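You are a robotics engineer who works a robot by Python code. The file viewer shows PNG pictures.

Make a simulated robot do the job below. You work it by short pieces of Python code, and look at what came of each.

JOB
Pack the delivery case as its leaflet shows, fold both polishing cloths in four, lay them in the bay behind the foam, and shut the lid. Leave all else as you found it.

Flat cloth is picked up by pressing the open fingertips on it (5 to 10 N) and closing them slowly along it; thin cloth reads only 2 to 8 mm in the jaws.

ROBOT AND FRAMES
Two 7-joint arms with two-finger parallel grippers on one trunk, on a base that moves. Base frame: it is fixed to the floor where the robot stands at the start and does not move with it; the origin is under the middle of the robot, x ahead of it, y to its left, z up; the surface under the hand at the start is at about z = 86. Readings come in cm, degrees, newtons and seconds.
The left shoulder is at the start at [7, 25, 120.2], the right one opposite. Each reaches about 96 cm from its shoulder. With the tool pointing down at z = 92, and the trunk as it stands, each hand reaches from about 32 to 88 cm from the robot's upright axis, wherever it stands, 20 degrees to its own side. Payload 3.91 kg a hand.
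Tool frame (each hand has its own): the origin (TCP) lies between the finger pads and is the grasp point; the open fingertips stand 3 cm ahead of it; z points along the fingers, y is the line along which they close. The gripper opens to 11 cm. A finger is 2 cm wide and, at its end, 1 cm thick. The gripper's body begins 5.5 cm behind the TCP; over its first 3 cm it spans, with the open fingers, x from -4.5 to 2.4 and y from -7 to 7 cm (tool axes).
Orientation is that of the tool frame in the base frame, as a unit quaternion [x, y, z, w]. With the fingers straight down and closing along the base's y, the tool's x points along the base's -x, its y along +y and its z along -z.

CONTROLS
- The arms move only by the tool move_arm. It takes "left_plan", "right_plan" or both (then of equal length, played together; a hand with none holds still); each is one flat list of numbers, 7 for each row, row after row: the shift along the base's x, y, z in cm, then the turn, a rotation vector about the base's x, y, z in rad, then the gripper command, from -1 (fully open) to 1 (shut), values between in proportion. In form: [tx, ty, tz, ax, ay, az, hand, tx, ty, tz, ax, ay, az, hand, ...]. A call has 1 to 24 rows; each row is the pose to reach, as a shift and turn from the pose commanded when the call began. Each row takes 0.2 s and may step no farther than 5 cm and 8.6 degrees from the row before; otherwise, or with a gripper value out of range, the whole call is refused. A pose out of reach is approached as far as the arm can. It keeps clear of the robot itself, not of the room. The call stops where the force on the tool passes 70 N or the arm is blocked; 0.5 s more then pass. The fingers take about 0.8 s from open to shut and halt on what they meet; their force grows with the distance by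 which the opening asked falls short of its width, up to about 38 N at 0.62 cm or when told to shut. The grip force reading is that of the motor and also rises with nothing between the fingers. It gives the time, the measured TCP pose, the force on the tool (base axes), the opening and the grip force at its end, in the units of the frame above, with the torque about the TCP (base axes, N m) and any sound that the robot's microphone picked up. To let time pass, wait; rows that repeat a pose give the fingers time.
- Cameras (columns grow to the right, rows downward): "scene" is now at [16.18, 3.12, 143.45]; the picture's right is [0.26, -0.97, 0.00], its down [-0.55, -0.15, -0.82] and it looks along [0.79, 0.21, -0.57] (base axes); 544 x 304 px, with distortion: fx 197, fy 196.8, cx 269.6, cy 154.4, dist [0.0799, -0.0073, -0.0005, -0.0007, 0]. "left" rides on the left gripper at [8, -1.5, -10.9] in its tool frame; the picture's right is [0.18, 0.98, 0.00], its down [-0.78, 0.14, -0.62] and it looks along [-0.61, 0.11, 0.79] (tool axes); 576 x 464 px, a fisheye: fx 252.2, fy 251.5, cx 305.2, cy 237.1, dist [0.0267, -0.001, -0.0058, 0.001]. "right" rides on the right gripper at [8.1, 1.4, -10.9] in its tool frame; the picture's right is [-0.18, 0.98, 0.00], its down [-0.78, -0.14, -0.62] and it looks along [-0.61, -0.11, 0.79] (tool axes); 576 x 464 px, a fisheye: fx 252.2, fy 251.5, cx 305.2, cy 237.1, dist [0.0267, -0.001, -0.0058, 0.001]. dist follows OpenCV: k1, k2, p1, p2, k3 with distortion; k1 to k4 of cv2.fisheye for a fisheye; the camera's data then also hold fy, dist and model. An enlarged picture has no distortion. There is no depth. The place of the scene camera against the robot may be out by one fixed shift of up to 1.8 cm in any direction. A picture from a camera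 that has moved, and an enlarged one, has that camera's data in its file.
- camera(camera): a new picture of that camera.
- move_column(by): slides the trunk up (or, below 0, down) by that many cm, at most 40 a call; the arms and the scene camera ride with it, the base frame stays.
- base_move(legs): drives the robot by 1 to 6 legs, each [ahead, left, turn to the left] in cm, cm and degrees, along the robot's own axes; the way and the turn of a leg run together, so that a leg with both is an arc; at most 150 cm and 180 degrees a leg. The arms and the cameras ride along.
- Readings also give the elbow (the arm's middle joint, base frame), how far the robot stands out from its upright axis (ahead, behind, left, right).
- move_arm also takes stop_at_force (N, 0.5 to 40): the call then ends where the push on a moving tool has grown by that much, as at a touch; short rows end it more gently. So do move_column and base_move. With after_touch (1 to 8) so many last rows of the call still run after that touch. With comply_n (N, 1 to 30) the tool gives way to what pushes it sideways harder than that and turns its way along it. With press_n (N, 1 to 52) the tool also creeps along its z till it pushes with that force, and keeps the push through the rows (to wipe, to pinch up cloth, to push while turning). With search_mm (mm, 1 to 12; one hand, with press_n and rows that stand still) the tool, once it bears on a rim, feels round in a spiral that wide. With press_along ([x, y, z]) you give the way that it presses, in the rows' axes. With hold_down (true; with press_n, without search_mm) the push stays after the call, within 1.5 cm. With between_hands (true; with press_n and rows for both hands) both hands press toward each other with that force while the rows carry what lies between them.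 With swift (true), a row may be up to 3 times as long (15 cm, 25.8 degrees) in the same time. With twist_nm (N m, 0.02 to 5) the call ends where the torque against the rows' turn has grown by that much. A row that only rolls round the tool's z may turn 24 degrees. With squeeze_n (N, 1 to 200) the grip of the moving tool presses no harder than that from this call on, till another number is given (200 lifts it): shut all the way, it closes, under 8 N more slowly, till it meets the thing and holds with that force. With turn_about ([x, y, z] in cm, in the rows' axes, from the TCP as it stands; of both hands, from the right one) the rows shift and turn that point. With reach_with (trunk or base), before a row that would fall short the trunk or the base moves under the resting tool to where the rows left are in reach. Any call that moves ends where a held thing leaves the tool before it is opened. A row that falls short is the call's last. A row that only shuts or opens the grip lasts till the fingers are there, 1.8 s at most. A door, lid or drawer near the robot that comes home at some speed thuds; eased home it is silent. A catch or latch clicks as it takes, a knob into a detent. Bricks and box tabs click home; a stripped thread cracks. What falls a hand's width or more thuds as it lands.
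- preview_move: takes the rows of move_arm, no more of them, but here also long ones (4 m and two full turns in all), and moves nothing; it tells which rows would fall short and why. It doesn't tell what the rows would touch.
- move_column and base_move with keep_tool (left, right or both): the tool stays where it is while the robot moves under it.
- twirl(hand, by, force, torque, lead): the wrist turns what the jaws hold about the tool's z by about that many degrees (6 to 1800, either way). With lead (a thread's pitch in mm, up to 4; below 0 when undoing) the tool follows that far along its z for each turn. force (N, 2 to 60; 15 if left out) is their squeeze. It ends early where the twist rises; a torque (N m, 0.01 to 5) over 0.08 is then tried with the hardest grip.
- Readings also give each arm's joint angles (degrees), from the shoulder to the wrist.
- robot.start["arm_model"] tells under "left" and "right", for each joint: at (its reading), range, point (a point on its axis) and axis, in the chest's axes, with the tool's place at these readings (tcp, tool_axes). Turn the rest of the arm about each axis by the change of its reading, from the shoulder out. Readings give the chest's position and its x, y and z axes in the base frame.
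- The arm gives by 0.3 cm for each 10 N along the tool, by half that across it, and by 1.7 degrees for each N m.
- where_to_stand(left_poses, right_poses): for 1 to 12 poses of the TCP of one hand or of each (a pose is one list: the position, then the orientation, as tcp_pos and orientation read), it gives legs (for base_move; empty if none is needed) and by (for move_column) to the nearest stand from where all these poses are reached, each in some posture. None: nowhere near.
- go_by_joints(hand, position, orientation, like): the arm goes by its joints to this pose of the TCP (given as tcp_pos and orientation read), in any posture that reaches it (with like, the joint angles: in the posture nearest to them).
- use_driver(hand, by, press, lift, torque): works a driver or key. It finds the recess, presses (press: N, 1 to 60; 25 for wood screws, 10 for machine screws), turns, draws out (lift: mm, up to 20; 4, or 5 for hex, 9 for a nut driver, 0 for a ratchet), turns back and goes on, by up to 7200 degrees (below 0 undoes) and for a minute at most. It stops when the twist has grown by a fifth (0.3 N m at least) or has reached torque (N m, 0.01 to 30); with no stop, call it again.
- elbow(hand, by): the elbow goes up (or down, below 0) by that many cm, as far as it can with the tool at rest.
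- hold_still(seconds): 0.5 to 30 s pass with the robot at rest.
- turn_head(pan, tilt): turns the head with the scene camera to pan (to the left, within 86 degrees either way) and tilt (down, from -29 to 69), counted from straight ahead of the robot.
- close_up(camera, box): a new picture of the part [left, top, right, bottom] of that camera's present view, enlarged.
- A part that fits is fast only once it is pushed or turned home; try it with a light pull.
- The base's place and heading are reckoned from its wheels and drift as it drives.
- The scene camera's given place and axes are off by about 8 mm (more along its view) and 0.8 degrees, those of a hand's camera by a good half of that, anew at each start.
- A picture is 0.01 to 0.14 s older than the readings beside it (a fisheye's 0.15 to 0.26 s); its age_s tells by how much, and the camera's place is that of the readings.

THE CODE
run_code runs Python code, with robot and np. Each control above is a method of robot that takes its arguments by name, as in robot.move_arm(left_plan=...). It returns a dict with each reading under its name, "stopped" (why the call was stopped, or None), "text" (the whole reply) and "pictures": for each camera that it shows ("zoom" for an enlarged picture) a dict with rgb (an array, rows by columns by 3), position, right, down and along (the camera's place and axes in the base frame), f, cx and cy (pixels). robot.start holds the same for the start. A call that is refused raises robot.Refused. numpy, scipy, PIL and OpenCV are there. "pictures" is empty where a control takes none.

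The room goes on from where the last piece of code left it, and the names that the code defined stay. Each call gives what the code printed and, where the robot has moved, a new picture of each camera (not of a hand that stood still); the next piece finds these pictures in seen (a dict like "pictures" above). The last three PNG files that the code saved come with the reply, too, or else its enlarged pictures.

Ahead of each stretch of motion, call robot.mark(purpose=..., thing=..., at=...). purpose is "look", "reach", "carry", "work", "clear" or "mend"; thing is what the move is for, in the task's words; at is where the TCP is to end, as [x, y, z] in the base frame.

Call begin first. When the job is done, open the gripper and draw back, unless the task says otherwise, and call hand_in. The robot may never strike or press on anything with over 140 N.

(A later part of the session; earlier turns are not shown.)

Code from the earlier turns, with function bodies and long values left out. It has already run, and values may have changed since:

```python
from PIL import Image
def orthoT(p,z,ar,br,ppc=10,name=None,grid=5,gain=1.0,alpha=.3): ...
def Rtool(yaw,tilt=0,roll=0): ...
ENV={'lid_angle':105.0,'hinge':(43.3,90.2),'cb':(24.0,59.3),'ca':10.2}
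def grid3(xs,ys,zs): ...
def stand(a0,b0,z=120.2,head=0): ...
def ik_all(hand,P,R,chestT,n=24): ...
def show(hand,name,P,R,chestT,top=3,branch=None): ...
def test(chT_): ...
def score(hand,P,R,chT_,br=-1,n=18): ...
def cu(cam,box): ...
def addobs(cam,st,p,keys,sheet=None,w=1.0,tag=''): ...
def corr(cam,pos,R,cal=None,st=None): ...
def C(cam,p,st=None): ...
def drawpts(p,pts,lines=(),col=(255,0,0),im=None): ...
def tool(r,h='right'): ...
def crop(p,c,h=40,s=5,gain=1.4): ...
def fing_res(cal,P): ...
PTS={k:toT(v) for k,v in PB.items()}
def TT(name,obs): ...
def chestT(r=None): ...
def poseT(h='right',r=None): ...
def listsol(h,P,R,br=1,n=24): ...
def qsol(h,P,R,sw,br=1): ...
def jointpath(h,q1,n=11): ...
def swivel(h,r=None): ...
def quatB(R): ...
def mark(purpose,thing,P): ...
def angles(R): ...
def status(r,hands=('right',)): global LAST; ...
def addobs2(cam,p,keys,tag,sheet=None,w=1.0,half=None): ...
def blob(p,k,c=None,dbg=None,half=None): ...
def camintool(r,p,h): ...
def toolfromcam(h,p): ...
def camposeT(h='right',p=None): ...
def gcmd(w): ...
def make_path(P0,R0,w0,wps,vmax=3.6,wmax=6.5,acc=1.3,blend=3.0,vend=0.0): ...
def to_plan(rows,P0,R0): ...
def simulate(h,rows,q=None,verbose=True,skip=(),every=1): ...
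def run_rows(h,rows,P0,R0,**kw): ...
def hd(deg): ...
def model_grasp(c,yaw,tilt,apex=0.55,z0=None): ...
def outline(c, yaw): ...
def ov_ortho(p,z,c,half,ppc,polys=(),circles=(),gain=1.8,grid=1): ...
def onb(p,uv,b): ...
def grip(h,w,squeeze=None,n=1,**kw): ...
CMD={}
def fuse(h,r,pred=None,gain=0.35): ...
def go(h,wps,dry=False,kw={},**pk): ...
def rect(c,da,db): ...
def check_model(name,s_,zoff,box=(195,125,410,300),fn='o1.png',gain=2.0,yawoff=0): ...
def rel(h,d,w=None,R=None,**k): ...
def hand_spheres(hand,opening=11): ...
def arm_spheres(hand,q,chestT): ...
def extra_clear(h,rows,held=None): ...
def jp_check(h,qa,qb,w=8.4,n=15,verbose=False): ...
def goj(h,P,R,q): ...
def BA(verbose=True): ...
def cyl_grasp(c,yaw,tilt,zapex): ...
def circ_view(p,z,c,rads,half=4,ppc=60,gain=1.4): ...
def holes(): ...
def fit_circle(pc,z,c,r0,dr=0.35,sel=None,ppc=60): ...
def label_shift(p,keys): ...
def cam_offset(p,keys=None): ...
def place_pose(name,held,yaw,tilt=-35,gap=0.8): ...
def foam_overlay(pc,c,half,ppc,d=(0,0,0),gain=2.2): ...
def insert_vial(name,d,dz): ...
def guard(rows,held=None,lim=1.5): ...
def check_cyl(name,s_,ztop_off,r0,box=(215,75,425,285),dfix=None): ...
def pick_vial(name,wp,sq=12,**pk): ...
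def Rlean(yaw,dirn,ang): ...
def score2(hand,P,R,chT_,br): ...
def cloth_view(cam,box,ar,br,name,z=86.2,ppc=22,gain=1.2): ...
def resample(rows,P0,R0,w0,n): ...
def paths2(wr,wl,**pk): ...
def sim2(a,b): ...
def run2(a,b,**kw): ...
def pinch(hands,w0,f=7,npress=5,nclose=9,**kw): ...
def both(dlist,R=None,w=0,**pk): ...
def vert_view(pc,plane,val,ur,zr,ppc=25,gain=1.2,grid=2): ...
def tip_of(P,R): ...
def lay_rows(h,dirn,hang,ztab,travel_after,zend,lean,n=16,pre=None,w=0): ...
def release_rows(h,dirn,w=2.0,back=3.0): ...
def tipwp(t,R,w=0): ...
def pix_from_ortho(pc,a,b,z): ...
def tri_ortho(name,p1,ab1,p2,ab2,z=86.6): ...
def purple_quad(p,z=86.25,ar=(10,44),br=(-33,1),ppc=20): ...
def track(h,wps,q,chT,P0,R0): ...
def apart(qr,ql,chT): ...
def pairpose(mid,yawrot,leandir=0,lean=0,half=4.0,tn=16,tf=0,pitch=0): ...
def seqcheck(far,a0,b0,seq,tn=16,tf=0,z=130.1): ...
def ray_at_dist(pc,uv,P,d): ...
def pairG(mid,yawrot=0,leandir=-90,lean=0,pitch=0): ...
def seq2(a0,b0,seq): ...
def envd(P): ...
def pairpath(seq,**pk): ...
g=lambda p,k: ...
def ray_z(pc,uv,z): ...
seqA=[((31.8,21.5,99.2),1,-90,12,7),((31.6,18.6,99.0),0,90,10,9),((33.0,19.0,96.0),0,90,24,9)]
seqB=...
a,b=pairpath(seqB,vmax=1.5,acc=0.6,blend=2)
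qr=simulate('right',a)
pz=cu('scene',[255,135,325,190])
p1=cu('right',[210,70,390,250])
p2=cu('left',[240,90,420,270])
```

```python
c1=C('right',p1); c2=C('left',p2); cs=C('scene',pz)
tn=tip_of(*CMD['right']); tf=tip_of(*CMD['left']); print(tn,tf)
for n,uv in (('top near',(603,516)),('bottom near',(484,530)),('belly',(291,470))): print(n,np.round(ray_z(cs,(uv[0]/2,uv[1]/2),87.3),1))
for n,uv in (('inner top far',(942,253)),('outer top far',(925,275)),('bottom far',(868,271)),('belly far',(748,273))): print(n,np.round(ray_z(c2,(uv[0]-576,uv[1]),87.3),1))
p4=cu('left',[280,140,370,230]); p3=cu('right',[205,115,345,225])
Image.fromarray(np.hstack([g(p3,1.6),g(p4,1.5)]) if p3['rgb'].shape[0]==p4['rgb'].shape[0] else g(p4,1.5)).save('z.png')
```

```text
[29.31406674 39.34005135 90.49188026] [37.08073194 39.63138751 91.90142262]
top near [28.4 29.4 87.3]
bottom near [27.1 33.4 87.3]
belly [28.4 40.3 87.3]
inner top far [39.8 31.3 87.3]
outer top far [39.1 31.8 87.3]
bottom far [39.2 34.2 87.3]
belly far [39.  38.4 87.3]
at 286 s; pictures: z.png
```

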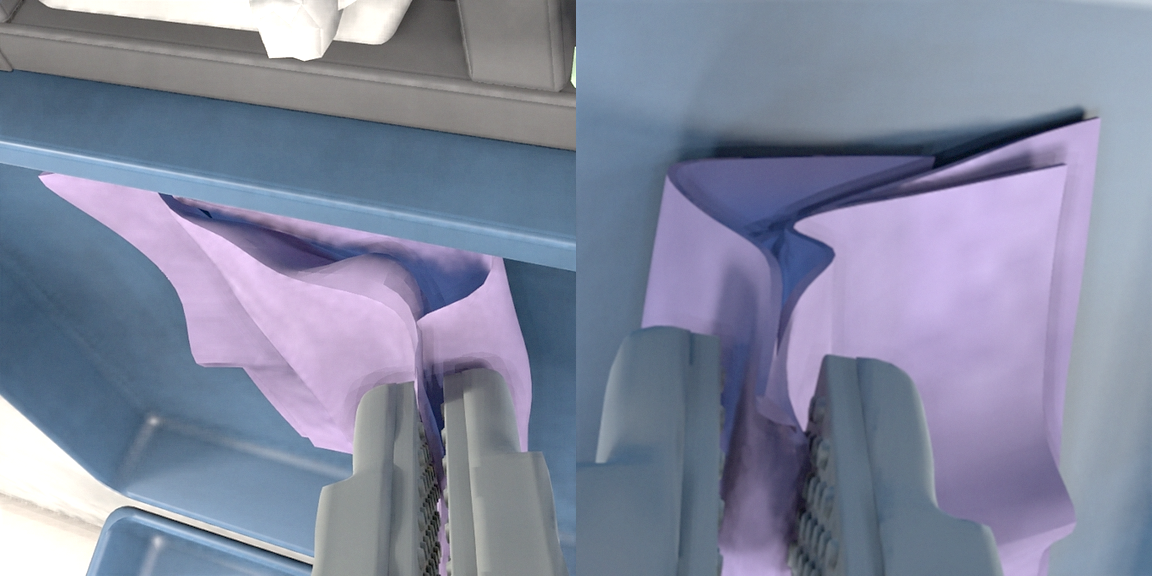

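```python
mark('carry','purple polishing cloth',CMD['right'][0])
r=robot.base_move(legs=[[0,12.5,0]],keep_tool='both'); status(r,('right','left'))
for h in CMD: fuse(h,r)
print(chestT()[0])
pic={c:robot.camera(camera=c)['pictures'][c] for c in ('scene','left','right')}
for n in pic:
    for k in ('Lpink','Llgreen','Lgrey'):
        o=blob(C(n,pic[n]),k,PTS[k])
        if o is not None: print(n,k,np.round(o[0]-PTS[k],2))
print(tip_of(*CMD['right']),tip_of(*CMD['left']))
```

```text
right stop: None P [27.78 40.31 92.85] ang [ -2.8  30.2 -28.2] w 0.33 gf 6.3 F [ 0.2 -0.   0.6] q [86, 5, -120, 93, -125, 90, -86] sw 110 el [17.0, 17.0, 126.0] chest z 129.84 [(3.9, 'case', 'hand'), (8.1, 'table', 'hand')]
left stop: None P [36.6  40.96 94.34] ang [177.4 -11.1  28.2] w 0.93 gf 36.7 F [-1.4  0.2  0.1] q [66, 20, -82, 79, 75, -56, -124] sw 77 el [12.0, 80.0, 115.0] chest z 129.84 [(3.9, 'lid', 'hand'), (8.3, 'case', 'hand')]
[-29.6890099   43.06942757 129.84      ]
scene Lpink [ 0.02 -0.18  0.  ]
scene Llgreen [ 0.08 -0.26  0.  ]
scene Lgrey [ 0.04 -0.26  0.  ]
[29.27171152 39.07224316 90.51168828] [37.19796008 39.51367262 91.75017481]
at 288 s; pictures: scene
```

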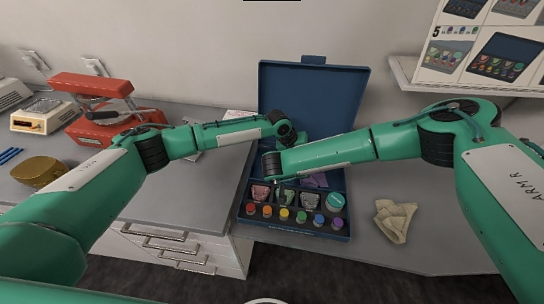

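```python
ENV['cb']=(24.1,59.6)
def tippath(wps,**pk):
    """wps: list of {hand:(tip,R)}; same timing for both hands"""
    return paths2([tipwp(*w['right']) for w in wps],[tipwp(*w['left']) for w in wps],**pk)
def pg(mid,yaw,dirn,lean,pitch,dz=None,sq=0):
    g_=pairG(mid,yaw,dirn,lean,pitch); out={h:[tip_of(*g_[h]),g_[h][1]] for h in g_}
    if dz is not None:
        c=(out['left'][0]+out['right'][0])/2; d=out['left'][0]-out['right'][0]; L=np.linalg.norm(d)-sq
        hz=d*[1,1,0]; hz=hz/np.linalg.norm(hz)*np.sqrt(L*L-dz*dz); d=hz+[0,0,dz]
        out['left'][0]=c+d/2; out['right'][0]=c-d/2
    return out
w1=pg((33.2,48.0,89.3),-4,90,29,10,dz=0.9,sq=0.15); w2=pg((33.1,53.0,88.8),-5,90,26,12,dz=0.8,sq=0.25)
a,b=tippath([w1,w2],vmax=1.3,acc=0.6)
sim2(a,b); extra_clear('right',a,held=0.4); extra_clear('left',b,held=0.9); print(w1['right'][0],w1['left'][0],w2['right'][0],w2['left'][0])
```

```text
sim 14 rows; end q [80, -14, -118, 71, -124, 90, -88] limit margin 9 [(1.3, 'ltable', 'hand', 12), (1.7, 'case', 'hand', 10), (5.8, 'table', 'hand', 12), (13.9, 'lid', 'hand', 7)]
sim 14 rows; end q [63, 35, -81, 85, 78, -53, -136] limit margin 36 [(0.3, 'lid', 'hand', 8), (3.1, 'ltable', 'hand', 13), (3.6, 'case', 'hand', 9), (7.7, 'table', 'hand', 11)]
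  hands apart (1.7, 12) elbows [ 15.  29. 122.] [  7.  89. 115.]
   every row is in reach
  fingers/things [(0.9, 'f:case', 13), (1.7, 'f:table', 12), (2.4, 'V5', 10), (3.3, 'V4', 6), (4.2, 'f:ltable', 13)]
  fingers/things [(1.8, 'f:case', 13), (2.6, 'f:table', 12), (4.1, 'f:lid', 6), (4.4, 'f:ltable', 13), (16.0, 'Vjar', 0)]
[29.36750359 47.91207288 88.85      ] [37.03249641 48.08792712 89.75      ] [29.31156565 52.9495774  88.4       ] [36.88843435 53.0504226  89.2       ]
at 288 s; pictures: scene
```

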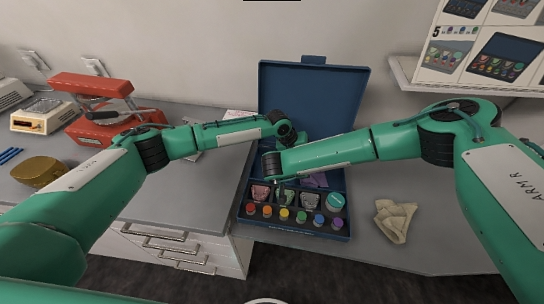

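```python
w1=pg((32.8,47.5,89.45),-5,90,28,13,dz=1.0,sq=0.2); w2=pg((32.7,52.8,89.0),-5,90,25,14,dz=0.9,sq=0.3)
a,b=tippath([w1,w2],vmax=1.3,acc=0.6)
qr=simulate('right',a); ql=simulate('left',b); extra_clear('right',a,held=0.4); extra_clear('left',b,held=0.9); print(apart(qr,ql,chestT()))
```

```text
sim 13 rows; end q [80, -13, -118, 74, -126, 90, -85] limit margin 10 [(1.4, 'ltable', 'hand', 12), (1.7, 'case', 'hand', 9), (5.9, 'table', 'hand', 9), (14.7, 'lid', 'hand', 0)]
sim 13 rows; end q [63, 36, -82, 87, 75, -52, -132] limit margin 40 [(1.7, 'lid', 'hand', 8), (3.4, 'ltable', 'hand', 10), (3.7, 'case', 'hand', 9), (7.9, 'table', 'hand', 9)]
  fingers/things [(1.0, 'f:case', 12), (1.9, 'f:table', 12), (2.0, 'V5', 10), (2.7, 'V4', 6), (4.2, 'V3', 2)]
  fingers/things [(2.0, 'f:case', 11), (2.9, 'f:table', 12), (4.3, 'f:lid', 1), (4.7, 'f:ltable', 12), (16.0, 'Vjar', 0)]
(1.9, 'hand', 'hand')
at 288 s; pictures: none, as the robot has not moved
```

```python
mark('carry','purple polishing cloth',a[-1][0])
r=run2(a,b)
pz=cu('scene',[255,145,335,195]); Image.fromarray(g(pz,1.3)).resize((1088,614),Image.LANCZOS).save('s.png')
p1=cu('right',[200,90,380,270]); p2=cu('left',[250,110,410,270])
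Image.fromarray(np.hstack([g(p1,1.5),g(p2,1.4)])).save('z.png')
```

```text
right stop: None P [27.39 53.8  90.77] ang [ -4.7  34.8 -24.8] w 0.33 gf 7.7 F [-0.2  0.4  0.7] q [81, -12, -118, 75, -125, 90, -84] sw 107 el [15.0, 28.0, 123.0] chest z 129.73 [(1.7, 'ltable', 'hand'), (2.0, 'case', 'hand')]
left stop: None P [35.61 54.15 92.16] ang [175.  -15.8  25.2] w 0.92 gf 36.1 F [-0.3  1.   0.7] q [64, 36, -82, 88, 74, -52, -131] sw 82 el [7.0, 90.0, 115.0] chest z 129.73 [(2.7, 'lid', 'hand'), (3.6, 'ltable', 'hand')]
   | left joints allow a turn about the tool's z of: [40.0, -320.0]
   | right joints allow a turn about the tool's z of: [140.0, -90.0]
at 291 s; pictures: scene, right, left, s.png, z.png
```

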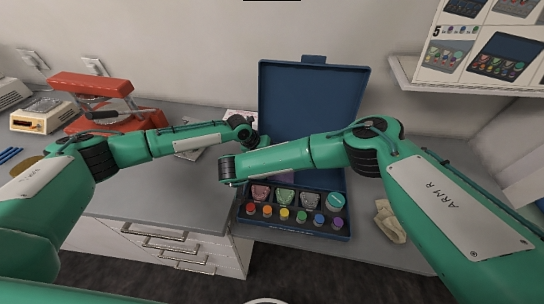

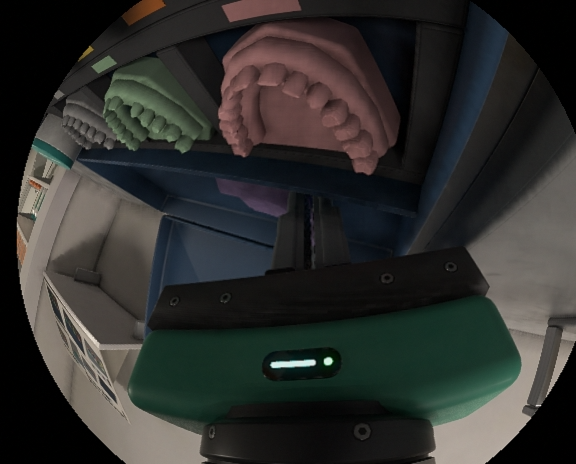

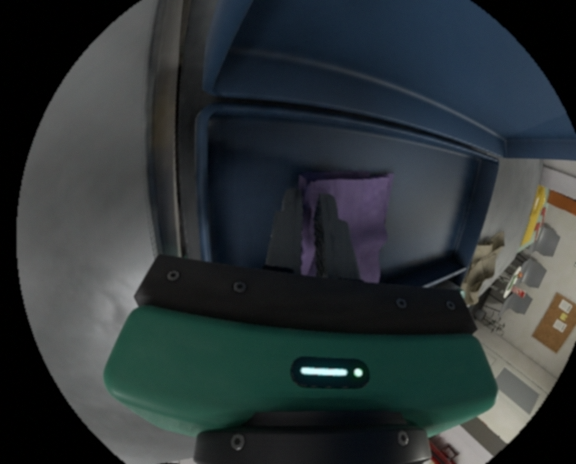

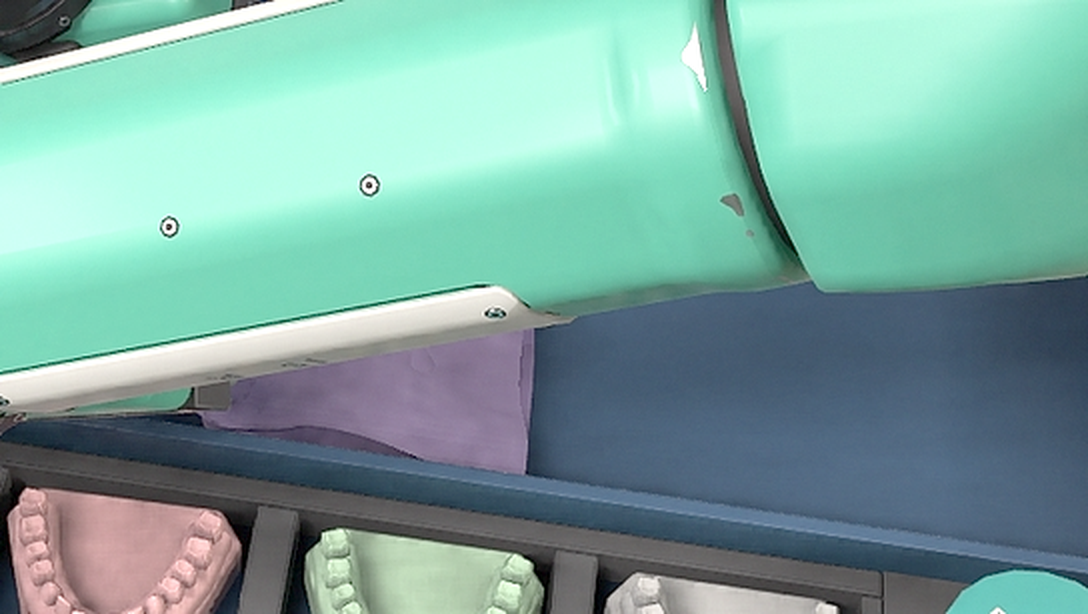

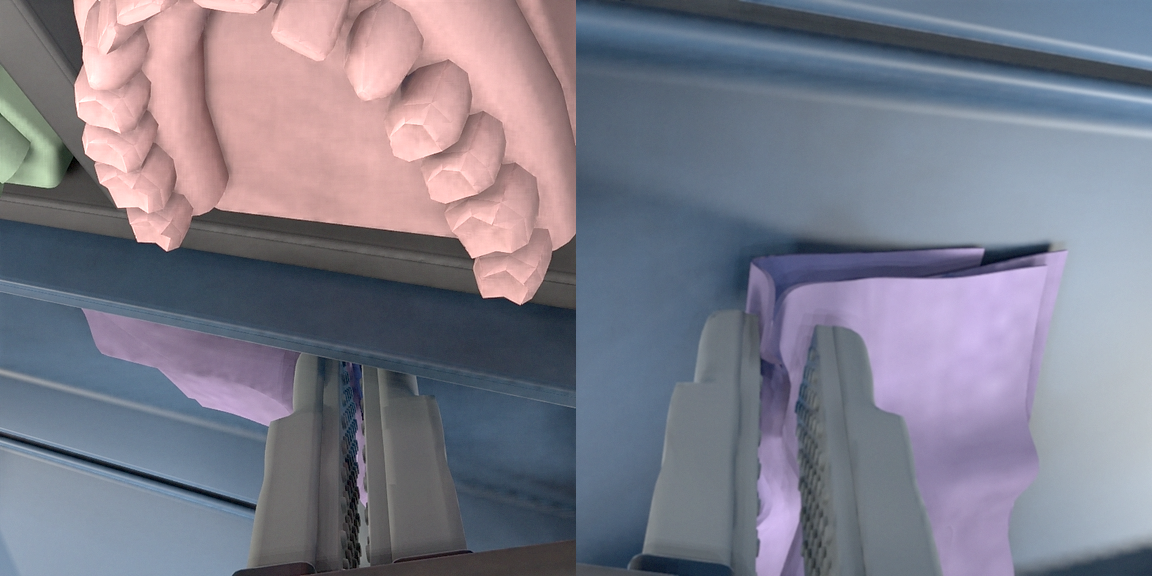

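```python
c1=C('right',p1); c2=C('left',p2); cs=C('scene',pz)
tn=tip_of(*CMD['right']); tf=tip_of(*CMD['left']); print(tn,tf)
for n,uv in (('inner top far',(1067,250)),('outer top far',(1046,266)),('bottom far',(983,249)),('belly far',(752,258))): print(n,np.round(ray_z(c2,(uv[0]-576,uv[1]),87.2),1))
im1=orthoT(c2,87.3,(24,44),(38,60),ppc=26,grid=2,gain=2.2); im2=orthoT(cs,87.3,(24,44),(38,60),ppc=26,grid=2,gain=2.2)
Image.fromarray(np.hstack([im1,im2])).save('o.png')
```

```text
[28.96050006 52.69769474 88.55503476] [36.44858159 52.86592581 89.4949563 ]
inner top far [38.4 42.7 87.2]
outer top far [38.  43.4 87.2]
bottom far [38.4 45.7 87.2]
belly far [38.2 52.3 87.2]
at 291 s; pictures: o.png
```

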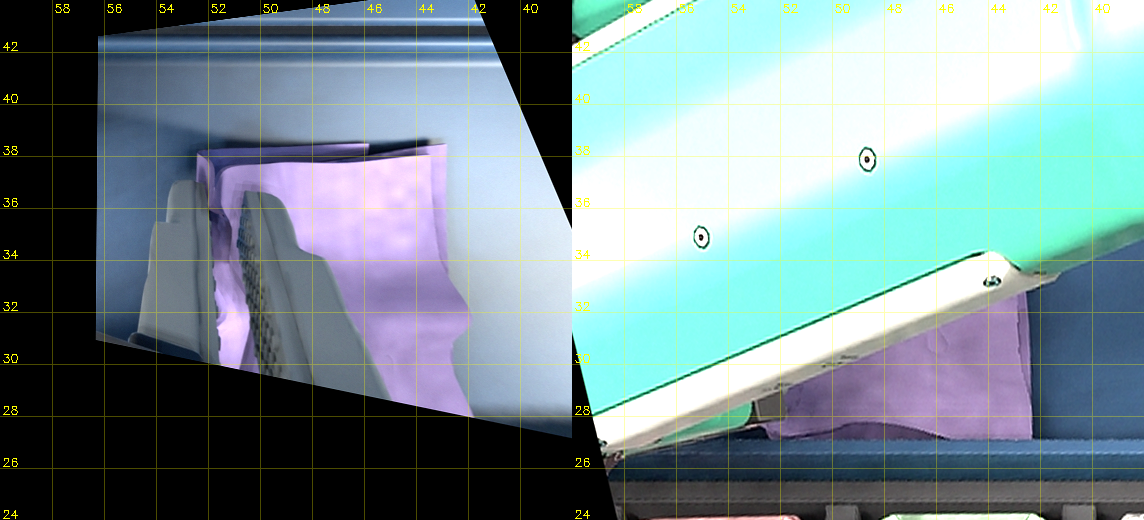

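```python
def lay_release(h,d,dirn,w=2.6,back=4.0,n=3):
    P,R=CMD[h]; rows=[(P+np.array(d)*f,R,0) for f in np.linspace(0,1,n+1)[1:]]
    old=CMD[h]; CMD[h]=rows[-1][:2]; rows+=release_rows(h,dirn,w=w,back=back); CMD[h]=old; return rows
a=lay_release('right',(0,1.3,-0.25),90); b=lay_release('left',(0,1.3,-1.0),90)
qr=simulate('right',a); ql=simulate('left',b); extra_clear('right',a,held=0.4); extra_clear('left',b,held=0.9)
print(apart(qr,ql,chestT()))
```

```text
sim 9 rows; end q [82, -16, -116, 74, -123, 93, -84] limit margin 7 [(1.1, 'ltable', 'hand', 2), (1.7, 'case', 'hand', 0), (5.7, 'table', 'hand', 1), (15.0, 'lid', 'hand', 0)]
sim 9 rows; end q [65, 41, -81, 92, 77, -54, -133] limit margin 38 [(2.3, 'lid', 'hand', 0), (2.4, 'ltable', 'hand', 2), (3.6, 'case', 'hand', 2), (7.0, 'table', 'hand', 2)]
  fingers/things [(0.7, 'f:case', 4), (1.6, 'f:table', 5), (2.3, 'V5', 0), (2.3, 'f:ltable', 8), (5.3, 'V4', 0)]
  fingers/things [(1.1, 'f:case', 2), (1.9, 'f:table', 2), (2.7, 'f:ltable', 7), (4.8, 'f:lid', 0), (16.0, 'V5', 5)]
(2.6, 'hand', 'fore')
at 291 s; pictures: none, as the robot has not moved
```

```python
mark('clear','purple polishing cloth',a[-1][0])
r=run2(a,b)
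p1=cu('right',[200,90,380,270]); p2=cu('left',[250,110,410,270])
Image.fromarray(np.hstack([g(p1,1.5),g(p2,1.4)])).save('z.png')
```

```text
right stop: None P [25.46 56.81 93.44] ang [ -4.5  34.6 -24.4] w 2.57 gf 0.1 F [0.3 0.1 0.2] q [82, -16, -116, 75, -123, 93, -84] sw 106 el [15.0, 30.0, 124.0] chest z 129.75 [(4.4, 'ltable', 'hand'), (5.3, 'case', 'hand')]
left stop: None P [34.63 57.19 94.44] ang [175.5 -15.4  25.1] w 2.59 gf 0.0 F [-0.8  0.2 -1.1] q [64, 41, -81, 92, 76, -54, -132] sw 82 el [6.0, 93.0, 117.0] chest z 129.75 [(5.0, 'lid', 'hand'), (6.0, 'ltable', 'hand')]
   | left joints allow a turn about the tool's z of: [40.0, -320.0]
   | right joints allow a turn about the tool's z of: [140.0, -90.0]
at 294 s; pictures: scene, right, left, z.png
```

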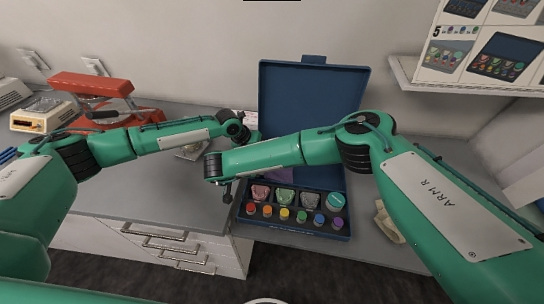

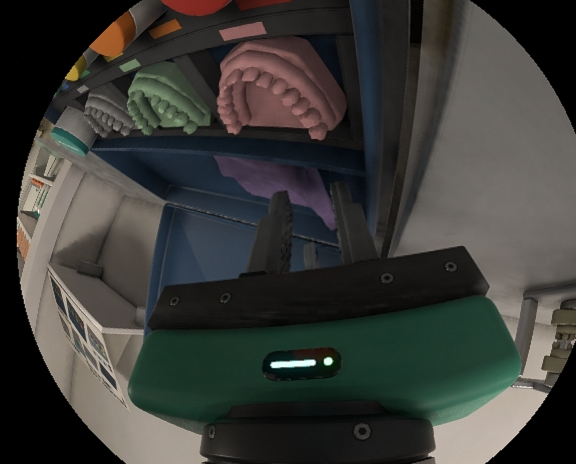

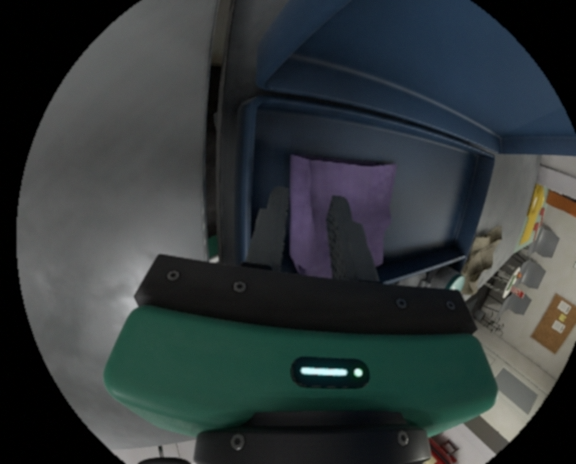

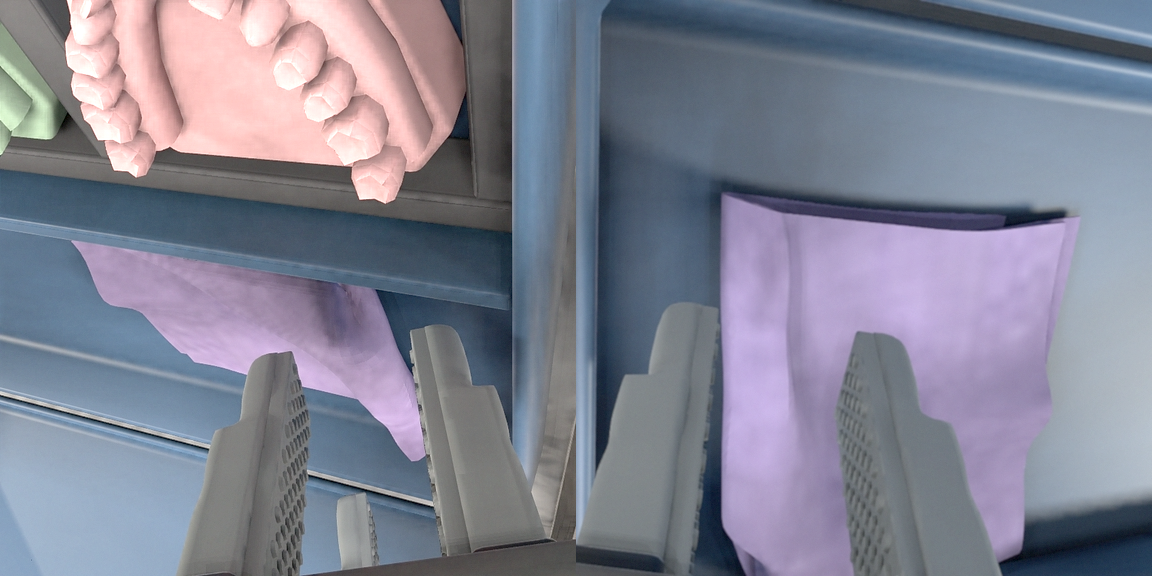

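```python
c1=C('right',p1); c2=C('left',p2)
TT('crease far end',[(c1,(416,461)),(c2,(722-576,193))])
TT('valley far end',[(c1,(357,399)),(c2,(784-576,211))])
TT('top far corner',[(c1,(188,354)),(c2,(1080-576,216))])
print(np.round(ray_z(c2,(1005-576,215),87.1),1))
Image.fromarray(orthoT(c2,87.6,(24,44),(38,60),ppc=26,grid=2,gain=2.0)).save('o.png')
```

```text
crease far end [38.35 55.52 89.18] [0.56 0.56]
valley far end [37.75 52.7  87.29] [0.74 0.74]
top far corner [38.17 43.38 87.2 ] [0.19 0.19]
[38.  46.1 87.1]
at 294 s; pictures: o.png
```

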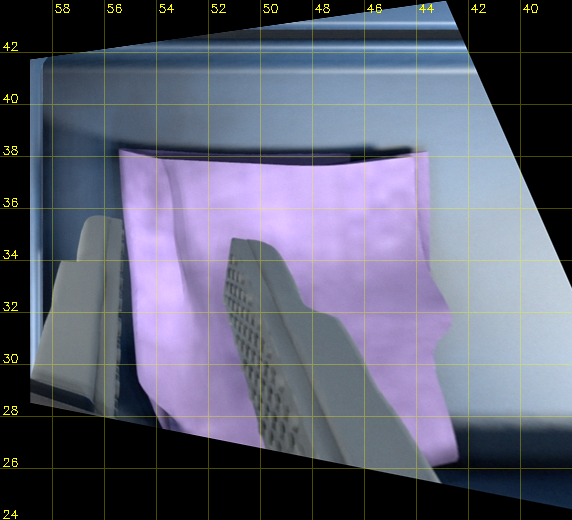

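```python
wr=[(np.array([22.5,54.0,100.5]),Rlean(-10,150,30),3.5),(np.array([21.0,34.0,102.5]),Rlean(-55,170,10),4.0),(np.array([26.3,17.8,97.0]),Rtool(-87,0),4.0)]
wl=[(np.array([33.5,59.0,101.5]),Rlean(190,110,27),3.5),(np.array([29.0,52.0,106.0]),Rlean(235,100,35),4.0),(np.array([24.5,38.5,104.0]),Rtool(-90,52),4.0)]
a,b=paths2(wr,wl); sim2(a,b); extra_clear('right',a); extra_clear('left',b)
```

```text
sim 19 rows; end q [74, 49, -90, 103, -103, 81, -38] limit margin 8 [(4.9, 'ltable', 'hand', 0), (5.7, 'case', 'hand', 0), (9.6, 'table', 'hand', 0), (13.6, 'shelf', 'hand', 18)]
sim 19 rows; end q [60, 30, -73, 102, 90, -49, -32] limit margin 40 [(5.1, 'lid', 'hand', 0), (6.7, 'ltable', 'hand', 0), (8.3, 'case', 'hand', 0), (11.6, 'table', 'hand', 0)]
  hands apart (2.7, 0) elbows [  4. -11. 122.] [  8.  87. 113.]
   every row is in reach
  fingers/things [(1.1, 'f:case', 0), (2.9, 'f:ltable', 0), (4.7, 'f:table', 0), (5.5, 'Vjar', 14), (6.7, 'V5', 0)]
  fingers/things [(1.7, 'f:case', 0), (3.0, 'f:ltable', 0), (5.7, 'f:table', 0), (6.2, 'f:lid', 0), (12.2, 'Vjar', 18)]
at 294 s; pictures: scene
```

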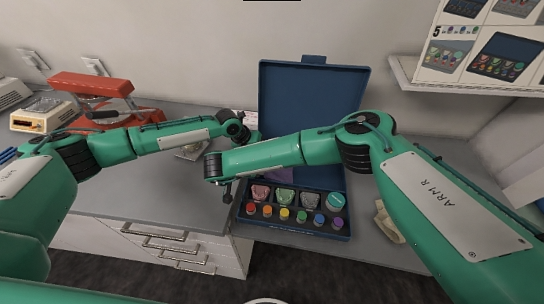

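```python
mark('reach','beige polishing cloth',(26.5,1.6,89.7))
r=run2(a,b)
pz=cu('scene',[255,150,345,205]); Image.fromarray(g(pz,1.3)).resize((1088,614),Image.LANCZOS).save('s.png'); cs_p=C('scene',pz)
r=robot.base_move(legs=[[0,-16,0]]); status(r,('right','left'))
for h in CMD: fuse(h,r)
print(chestT()[0])
```

```text
right stop: None P [26.25 17.71 96.97] ang [-87.2   0.1  -0.2] w 3.97 gf 0.1 F [1.  0.9 0.8] q [72, 49, -87, 104, -104, 83, -38] sw 88 el [3.0, -11.0, 121.0] chest z 129.7 [(13.2, 'case', 'hand'), (13.7, 'shelf', 'hand')]
left stop: None P [ 24.49  38.47 104.03] ang [-90.1  51.9  -0.2] w 3.95 gf 0.0 F [ 0.  -0.4 -0.3] q [61, 31, -73, 102, 90, -49, -31] sw 71 el [8.0, 87.0, 113.0] chest z 129.7 [(12.3, 'case', 'hand'), (14.1, 'ltable', 'hand')]
   | left joints allow a turn about the tool's z of: [140.0, -200.0]
   | right joints allow a turn about the tool's z of: [210.0, -130.0]
right stop: None P [26.14  1.95 96.88] ang [-87.3   0.   -0.2] w 3.97 gf 0.0 F [ 0.2 -0.4  0.9] q [72, 49, -87, 104, -104, 82, -38] sw 88 el [3.0, -27.0, 122.0] chest z 129.87 [(13.7, 'shelf', 'hand'), (16.6, 'table', 'hand')]
left stop: None P [ 24.43  22.71 104.03] ang [-90.3  51.9  -0.2] w 3.95 gf 0.1 F [ 0.3 -0.2 -0.4] q [61, 31, -73, 103, 90, -49, -31] sw 71 el [8.0, 71.0, 113.0] chest z 129.87 [(12.4, 'case', 'hand'), (16.1, 'ltable', 'fore')]
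[-29.68970795  27.09488221 129.87      ]
at 300 s; pictures: scene, right, left, s.png
```

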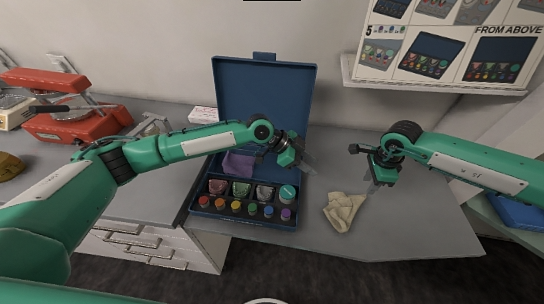

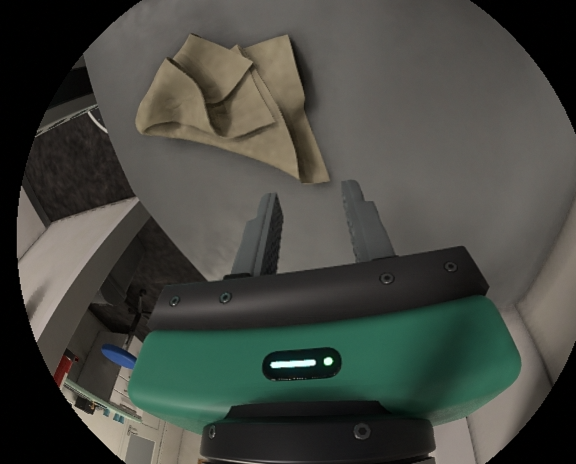

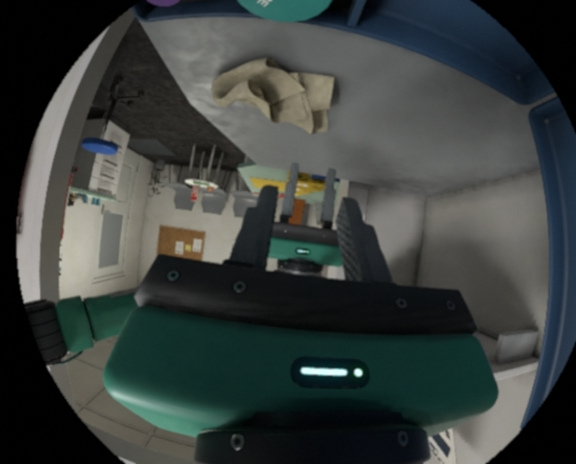

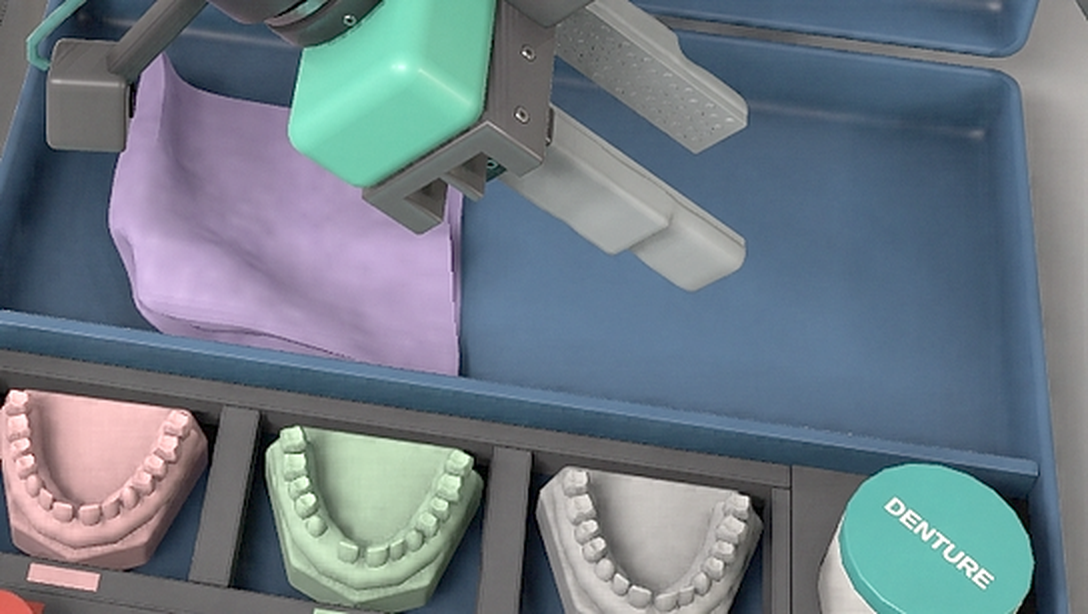

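```python
p1=cu('right',[130,20,350,210]); c1=C('right',p1)
p2=cu('left',[200,40,350,160]); c2=C('left',p2)
Image.fromarray(np.hstack([g(p1,1.15),g(p2,1.15)])).save('z.png')
Image.fromarray(orthoT(c1,86.9,(16,32),(-4,12),ppc=45,grid=1,gain=1.4)).save('o.png')
for k in ('Lpink','Llgreen','Lgrey'):
    o=blob(C('scene',seen['scene']),k,PTS[k])
    if o is not None: print(k,np.round(o[0]-PTS[k],2))
```

```text
Lpink [-0.04  0.09  0.  ]
Lgrey [-0.03 -0.2   0.  ]
at 300 s; pictures: z.png, o.png
```

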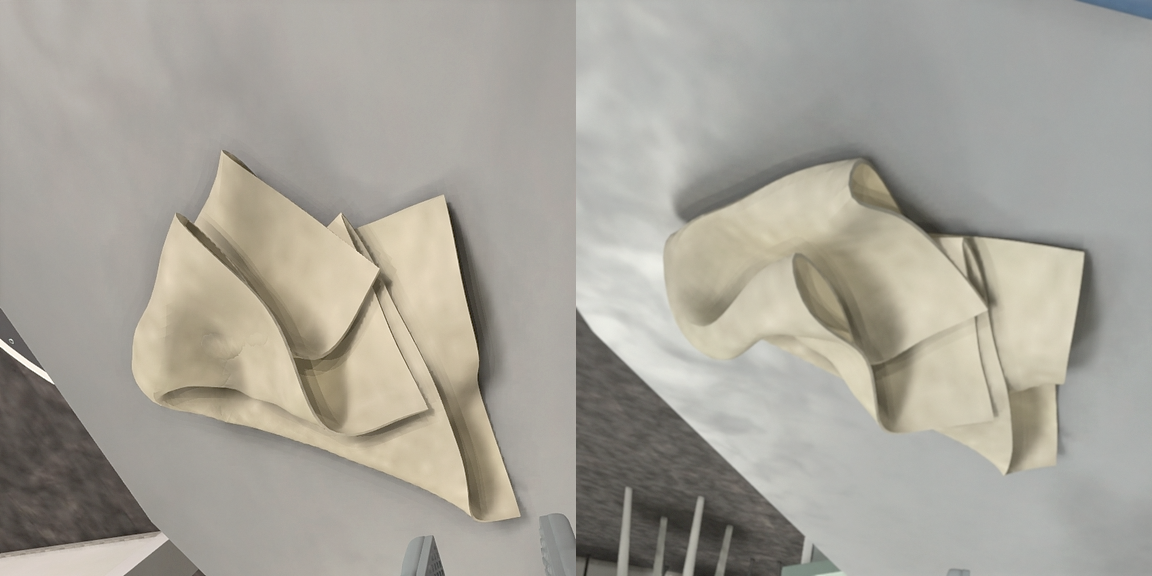

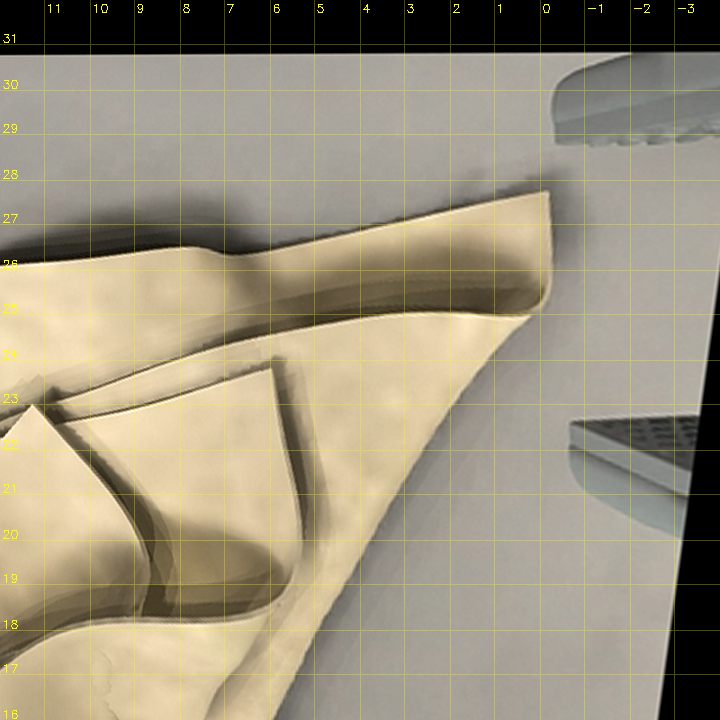

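```python
RK=Rtool(-50,0); PK=np.array([26.15,1.3,89.75])
rows=go('right',[(PK+[0,0.1,3.0],RK,3.2),(PK,RK,3.2)],dry=True)
mark('mend','beige polishing cloth',PK)
r=go('right',[(PK+[0,0.1,3.0],RK,3.2),(PK,RK,3.2)])
p0=cu('right',[230,110,390,270])
r=pinch(('right',),3.2,f=6,npress=4,nclose=7)
p1=cu('right',[230,110,390,270])
Image.fromarray(np.hstack([g(p0,1.15),g(p1,1.15)])).save('z.png')
```

```text
sim 10 rows; end q [69, 47, -93, 98, -107, 74, -76] limit margin 33 [(9.2, 'table', 'hand', 9), (13.4, 'shelf', 'hand', 0), (16.4, 'case', 'hand', 9), (20.7, 'lid', 'hand', 0)]
every row is in reach
right stop: None P [26.03  1.25 89.88] ang [-49.7  -0.1   0.1] w 3.31 gf 0.1 F [ 0.  -0.4 -0.8] q [68, 48, -92, 99, -108, 75, -77] sw 91 el [3.0, -26.0, 119.0] chest z 129.85 [(9.5, 'table', 'hand'), (15.7, 'shelf', 'hand')]
   | right joints allow a turn about the tool's z of: [280.0, -90.0]
right stop: None P [26.13  1.36 89.08] ang [-49.7   0.1   0.1] w 0.19 gf 38.3 F [ 1.3 -0.7  6.8] q [68, 48, -92, 98, -108, 74, -77] sw 91 el [3.0, -26.0, 119.0] chest z 129.85 [(8.8, 'table', 'hand'), (16.0, 'shelf', 'hand')]
   | right joints allow a turn about the tool's z of: [290.0, -90.0]
at 312 s; pictures: scene, right, z.png
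```

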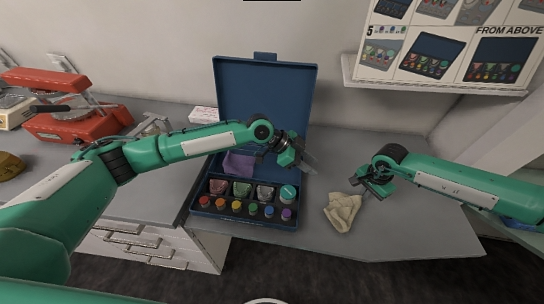

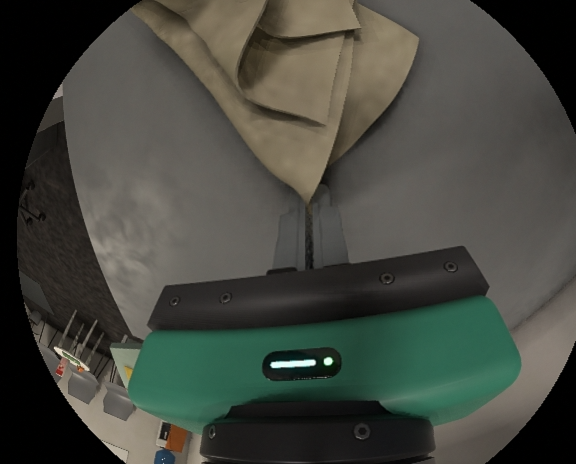

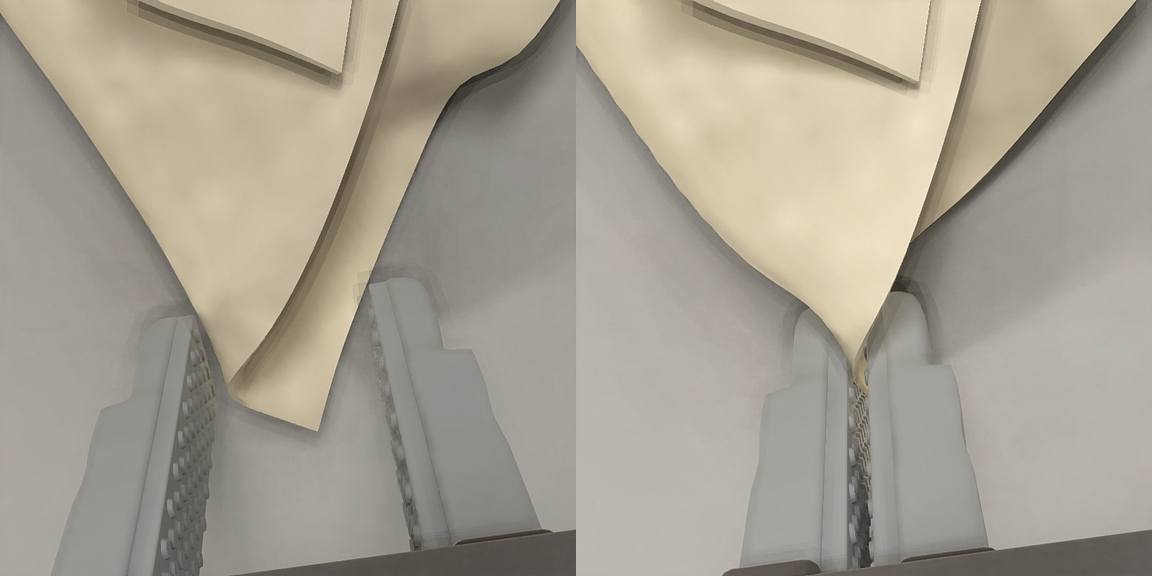

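```python
wps=[(np.array([24.0,3.5,100]),Rlean(-50,-90,5),0),(np.array([22.0,3.5,122.5]),Rlean(-60,-90,35),0)]
rows=go('right',wps,dry=True,vmax=2.6,acc=0.8)
print(tip_of(*rows[-1][:2]))
```

```text
sim 17 rows; end q [83, 63, -68, 111, -65, 79, -71] limit margin 32 [(9.1, 'table', 'hand', 0), (14.3, 'shelf', 'hand', 8), (16.2, 'case', 'hand', 0), (21.7, 'side', 'fore', 15)]
every row is in reach
[ 22.           5.22072931 120.04254387]
at 312 s; pictures: scene
```

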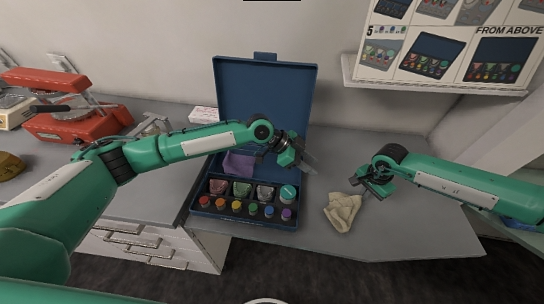

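```python
mark('mend','beige polishing cloth',wps[-1][0])
r=go('right',wps,vmax=2.6,acc=0.8)
pL=robot.camera(camera='left')['pictures']['left']
p2=cu('left',[150,20,450,300]); pz=cu('scene',[300,90,420,230])
Image.fromarray(g(p2,1.2)[::-1,::-1]).save('z.png'); Image.fromarray(g(pz,1.2)).resize((1088,614),Image.LANCZOS).save('s.png'); Image.fromarray(pL['rgb']).save('l.png')
```

```text
right stop: None P [ 22.01   3.46 122.3 ] ang [-64.7 -31.1  16.3] w 0.19 gf 38.1 F [ 0.4 -0.1  0.6] q [82, 63, -68, 112, -65, 79, -71] sw 78 el [-4.0, -32.0, 128.0] chest z 129.98 [(16.2, 'shelf', 'hand'), (21.9, 'side', 'fore')]
   | right joints allow a turn about the tool's z of: [250.0, -100.0]
at 317 s; pictures: scene, right, z.png, s.png, l.png
```

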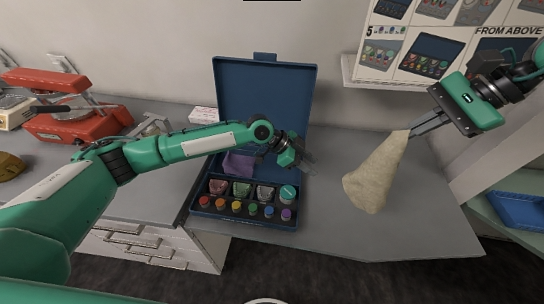

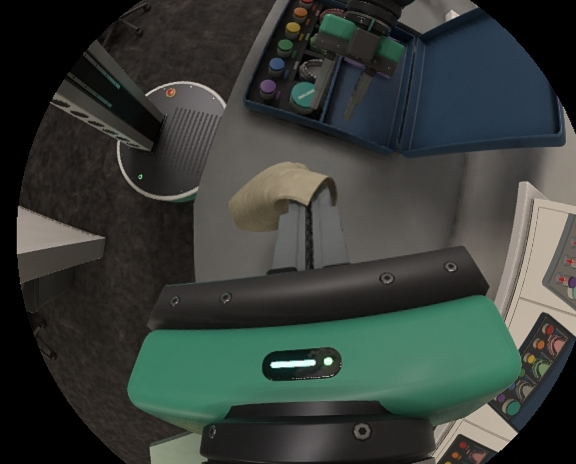

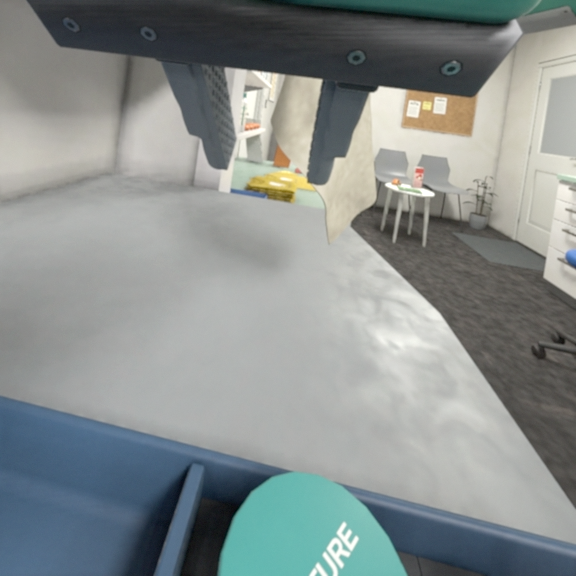

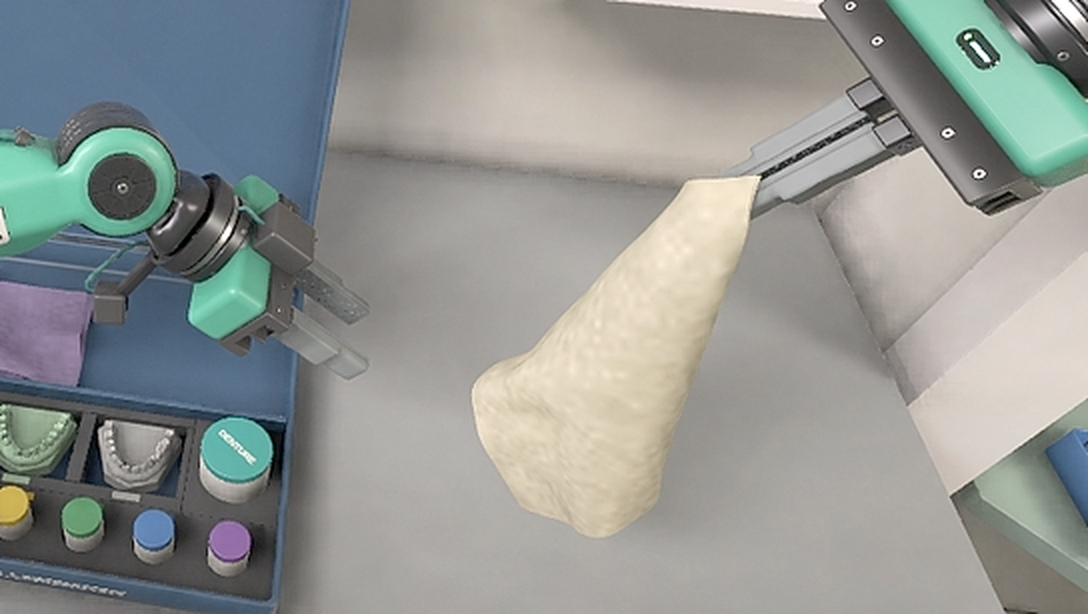

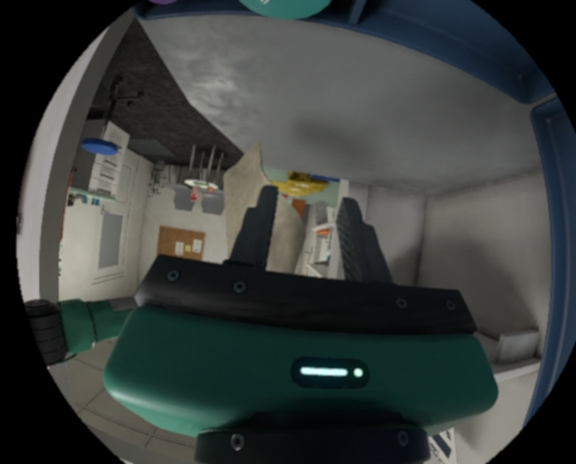

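```python
p2=cu('left',[200,135,340,275]); p1=cu('right',[215,140,355,250]); pz=cu('scene',[325,120,425,225])
Image.fromarray(np.hstack([g(p2,1.1)[::-1,::-1],g(p1,1.2)])).save('z.png')
c1=C('right',p1); c2=C('left',p2); cs=C('scene',pz)
Image.fromarray(vert_view(c2,'b',7,(8,34),(86,112),ppc=24,gain=1.1)).save('v.png')
Image.fromarray(g(pz,1.1)).resize((1088,614),Image.LANCZOS).save('s.png')
```

```text
at 318 s; pictures: z.png, v.png, s.png
```

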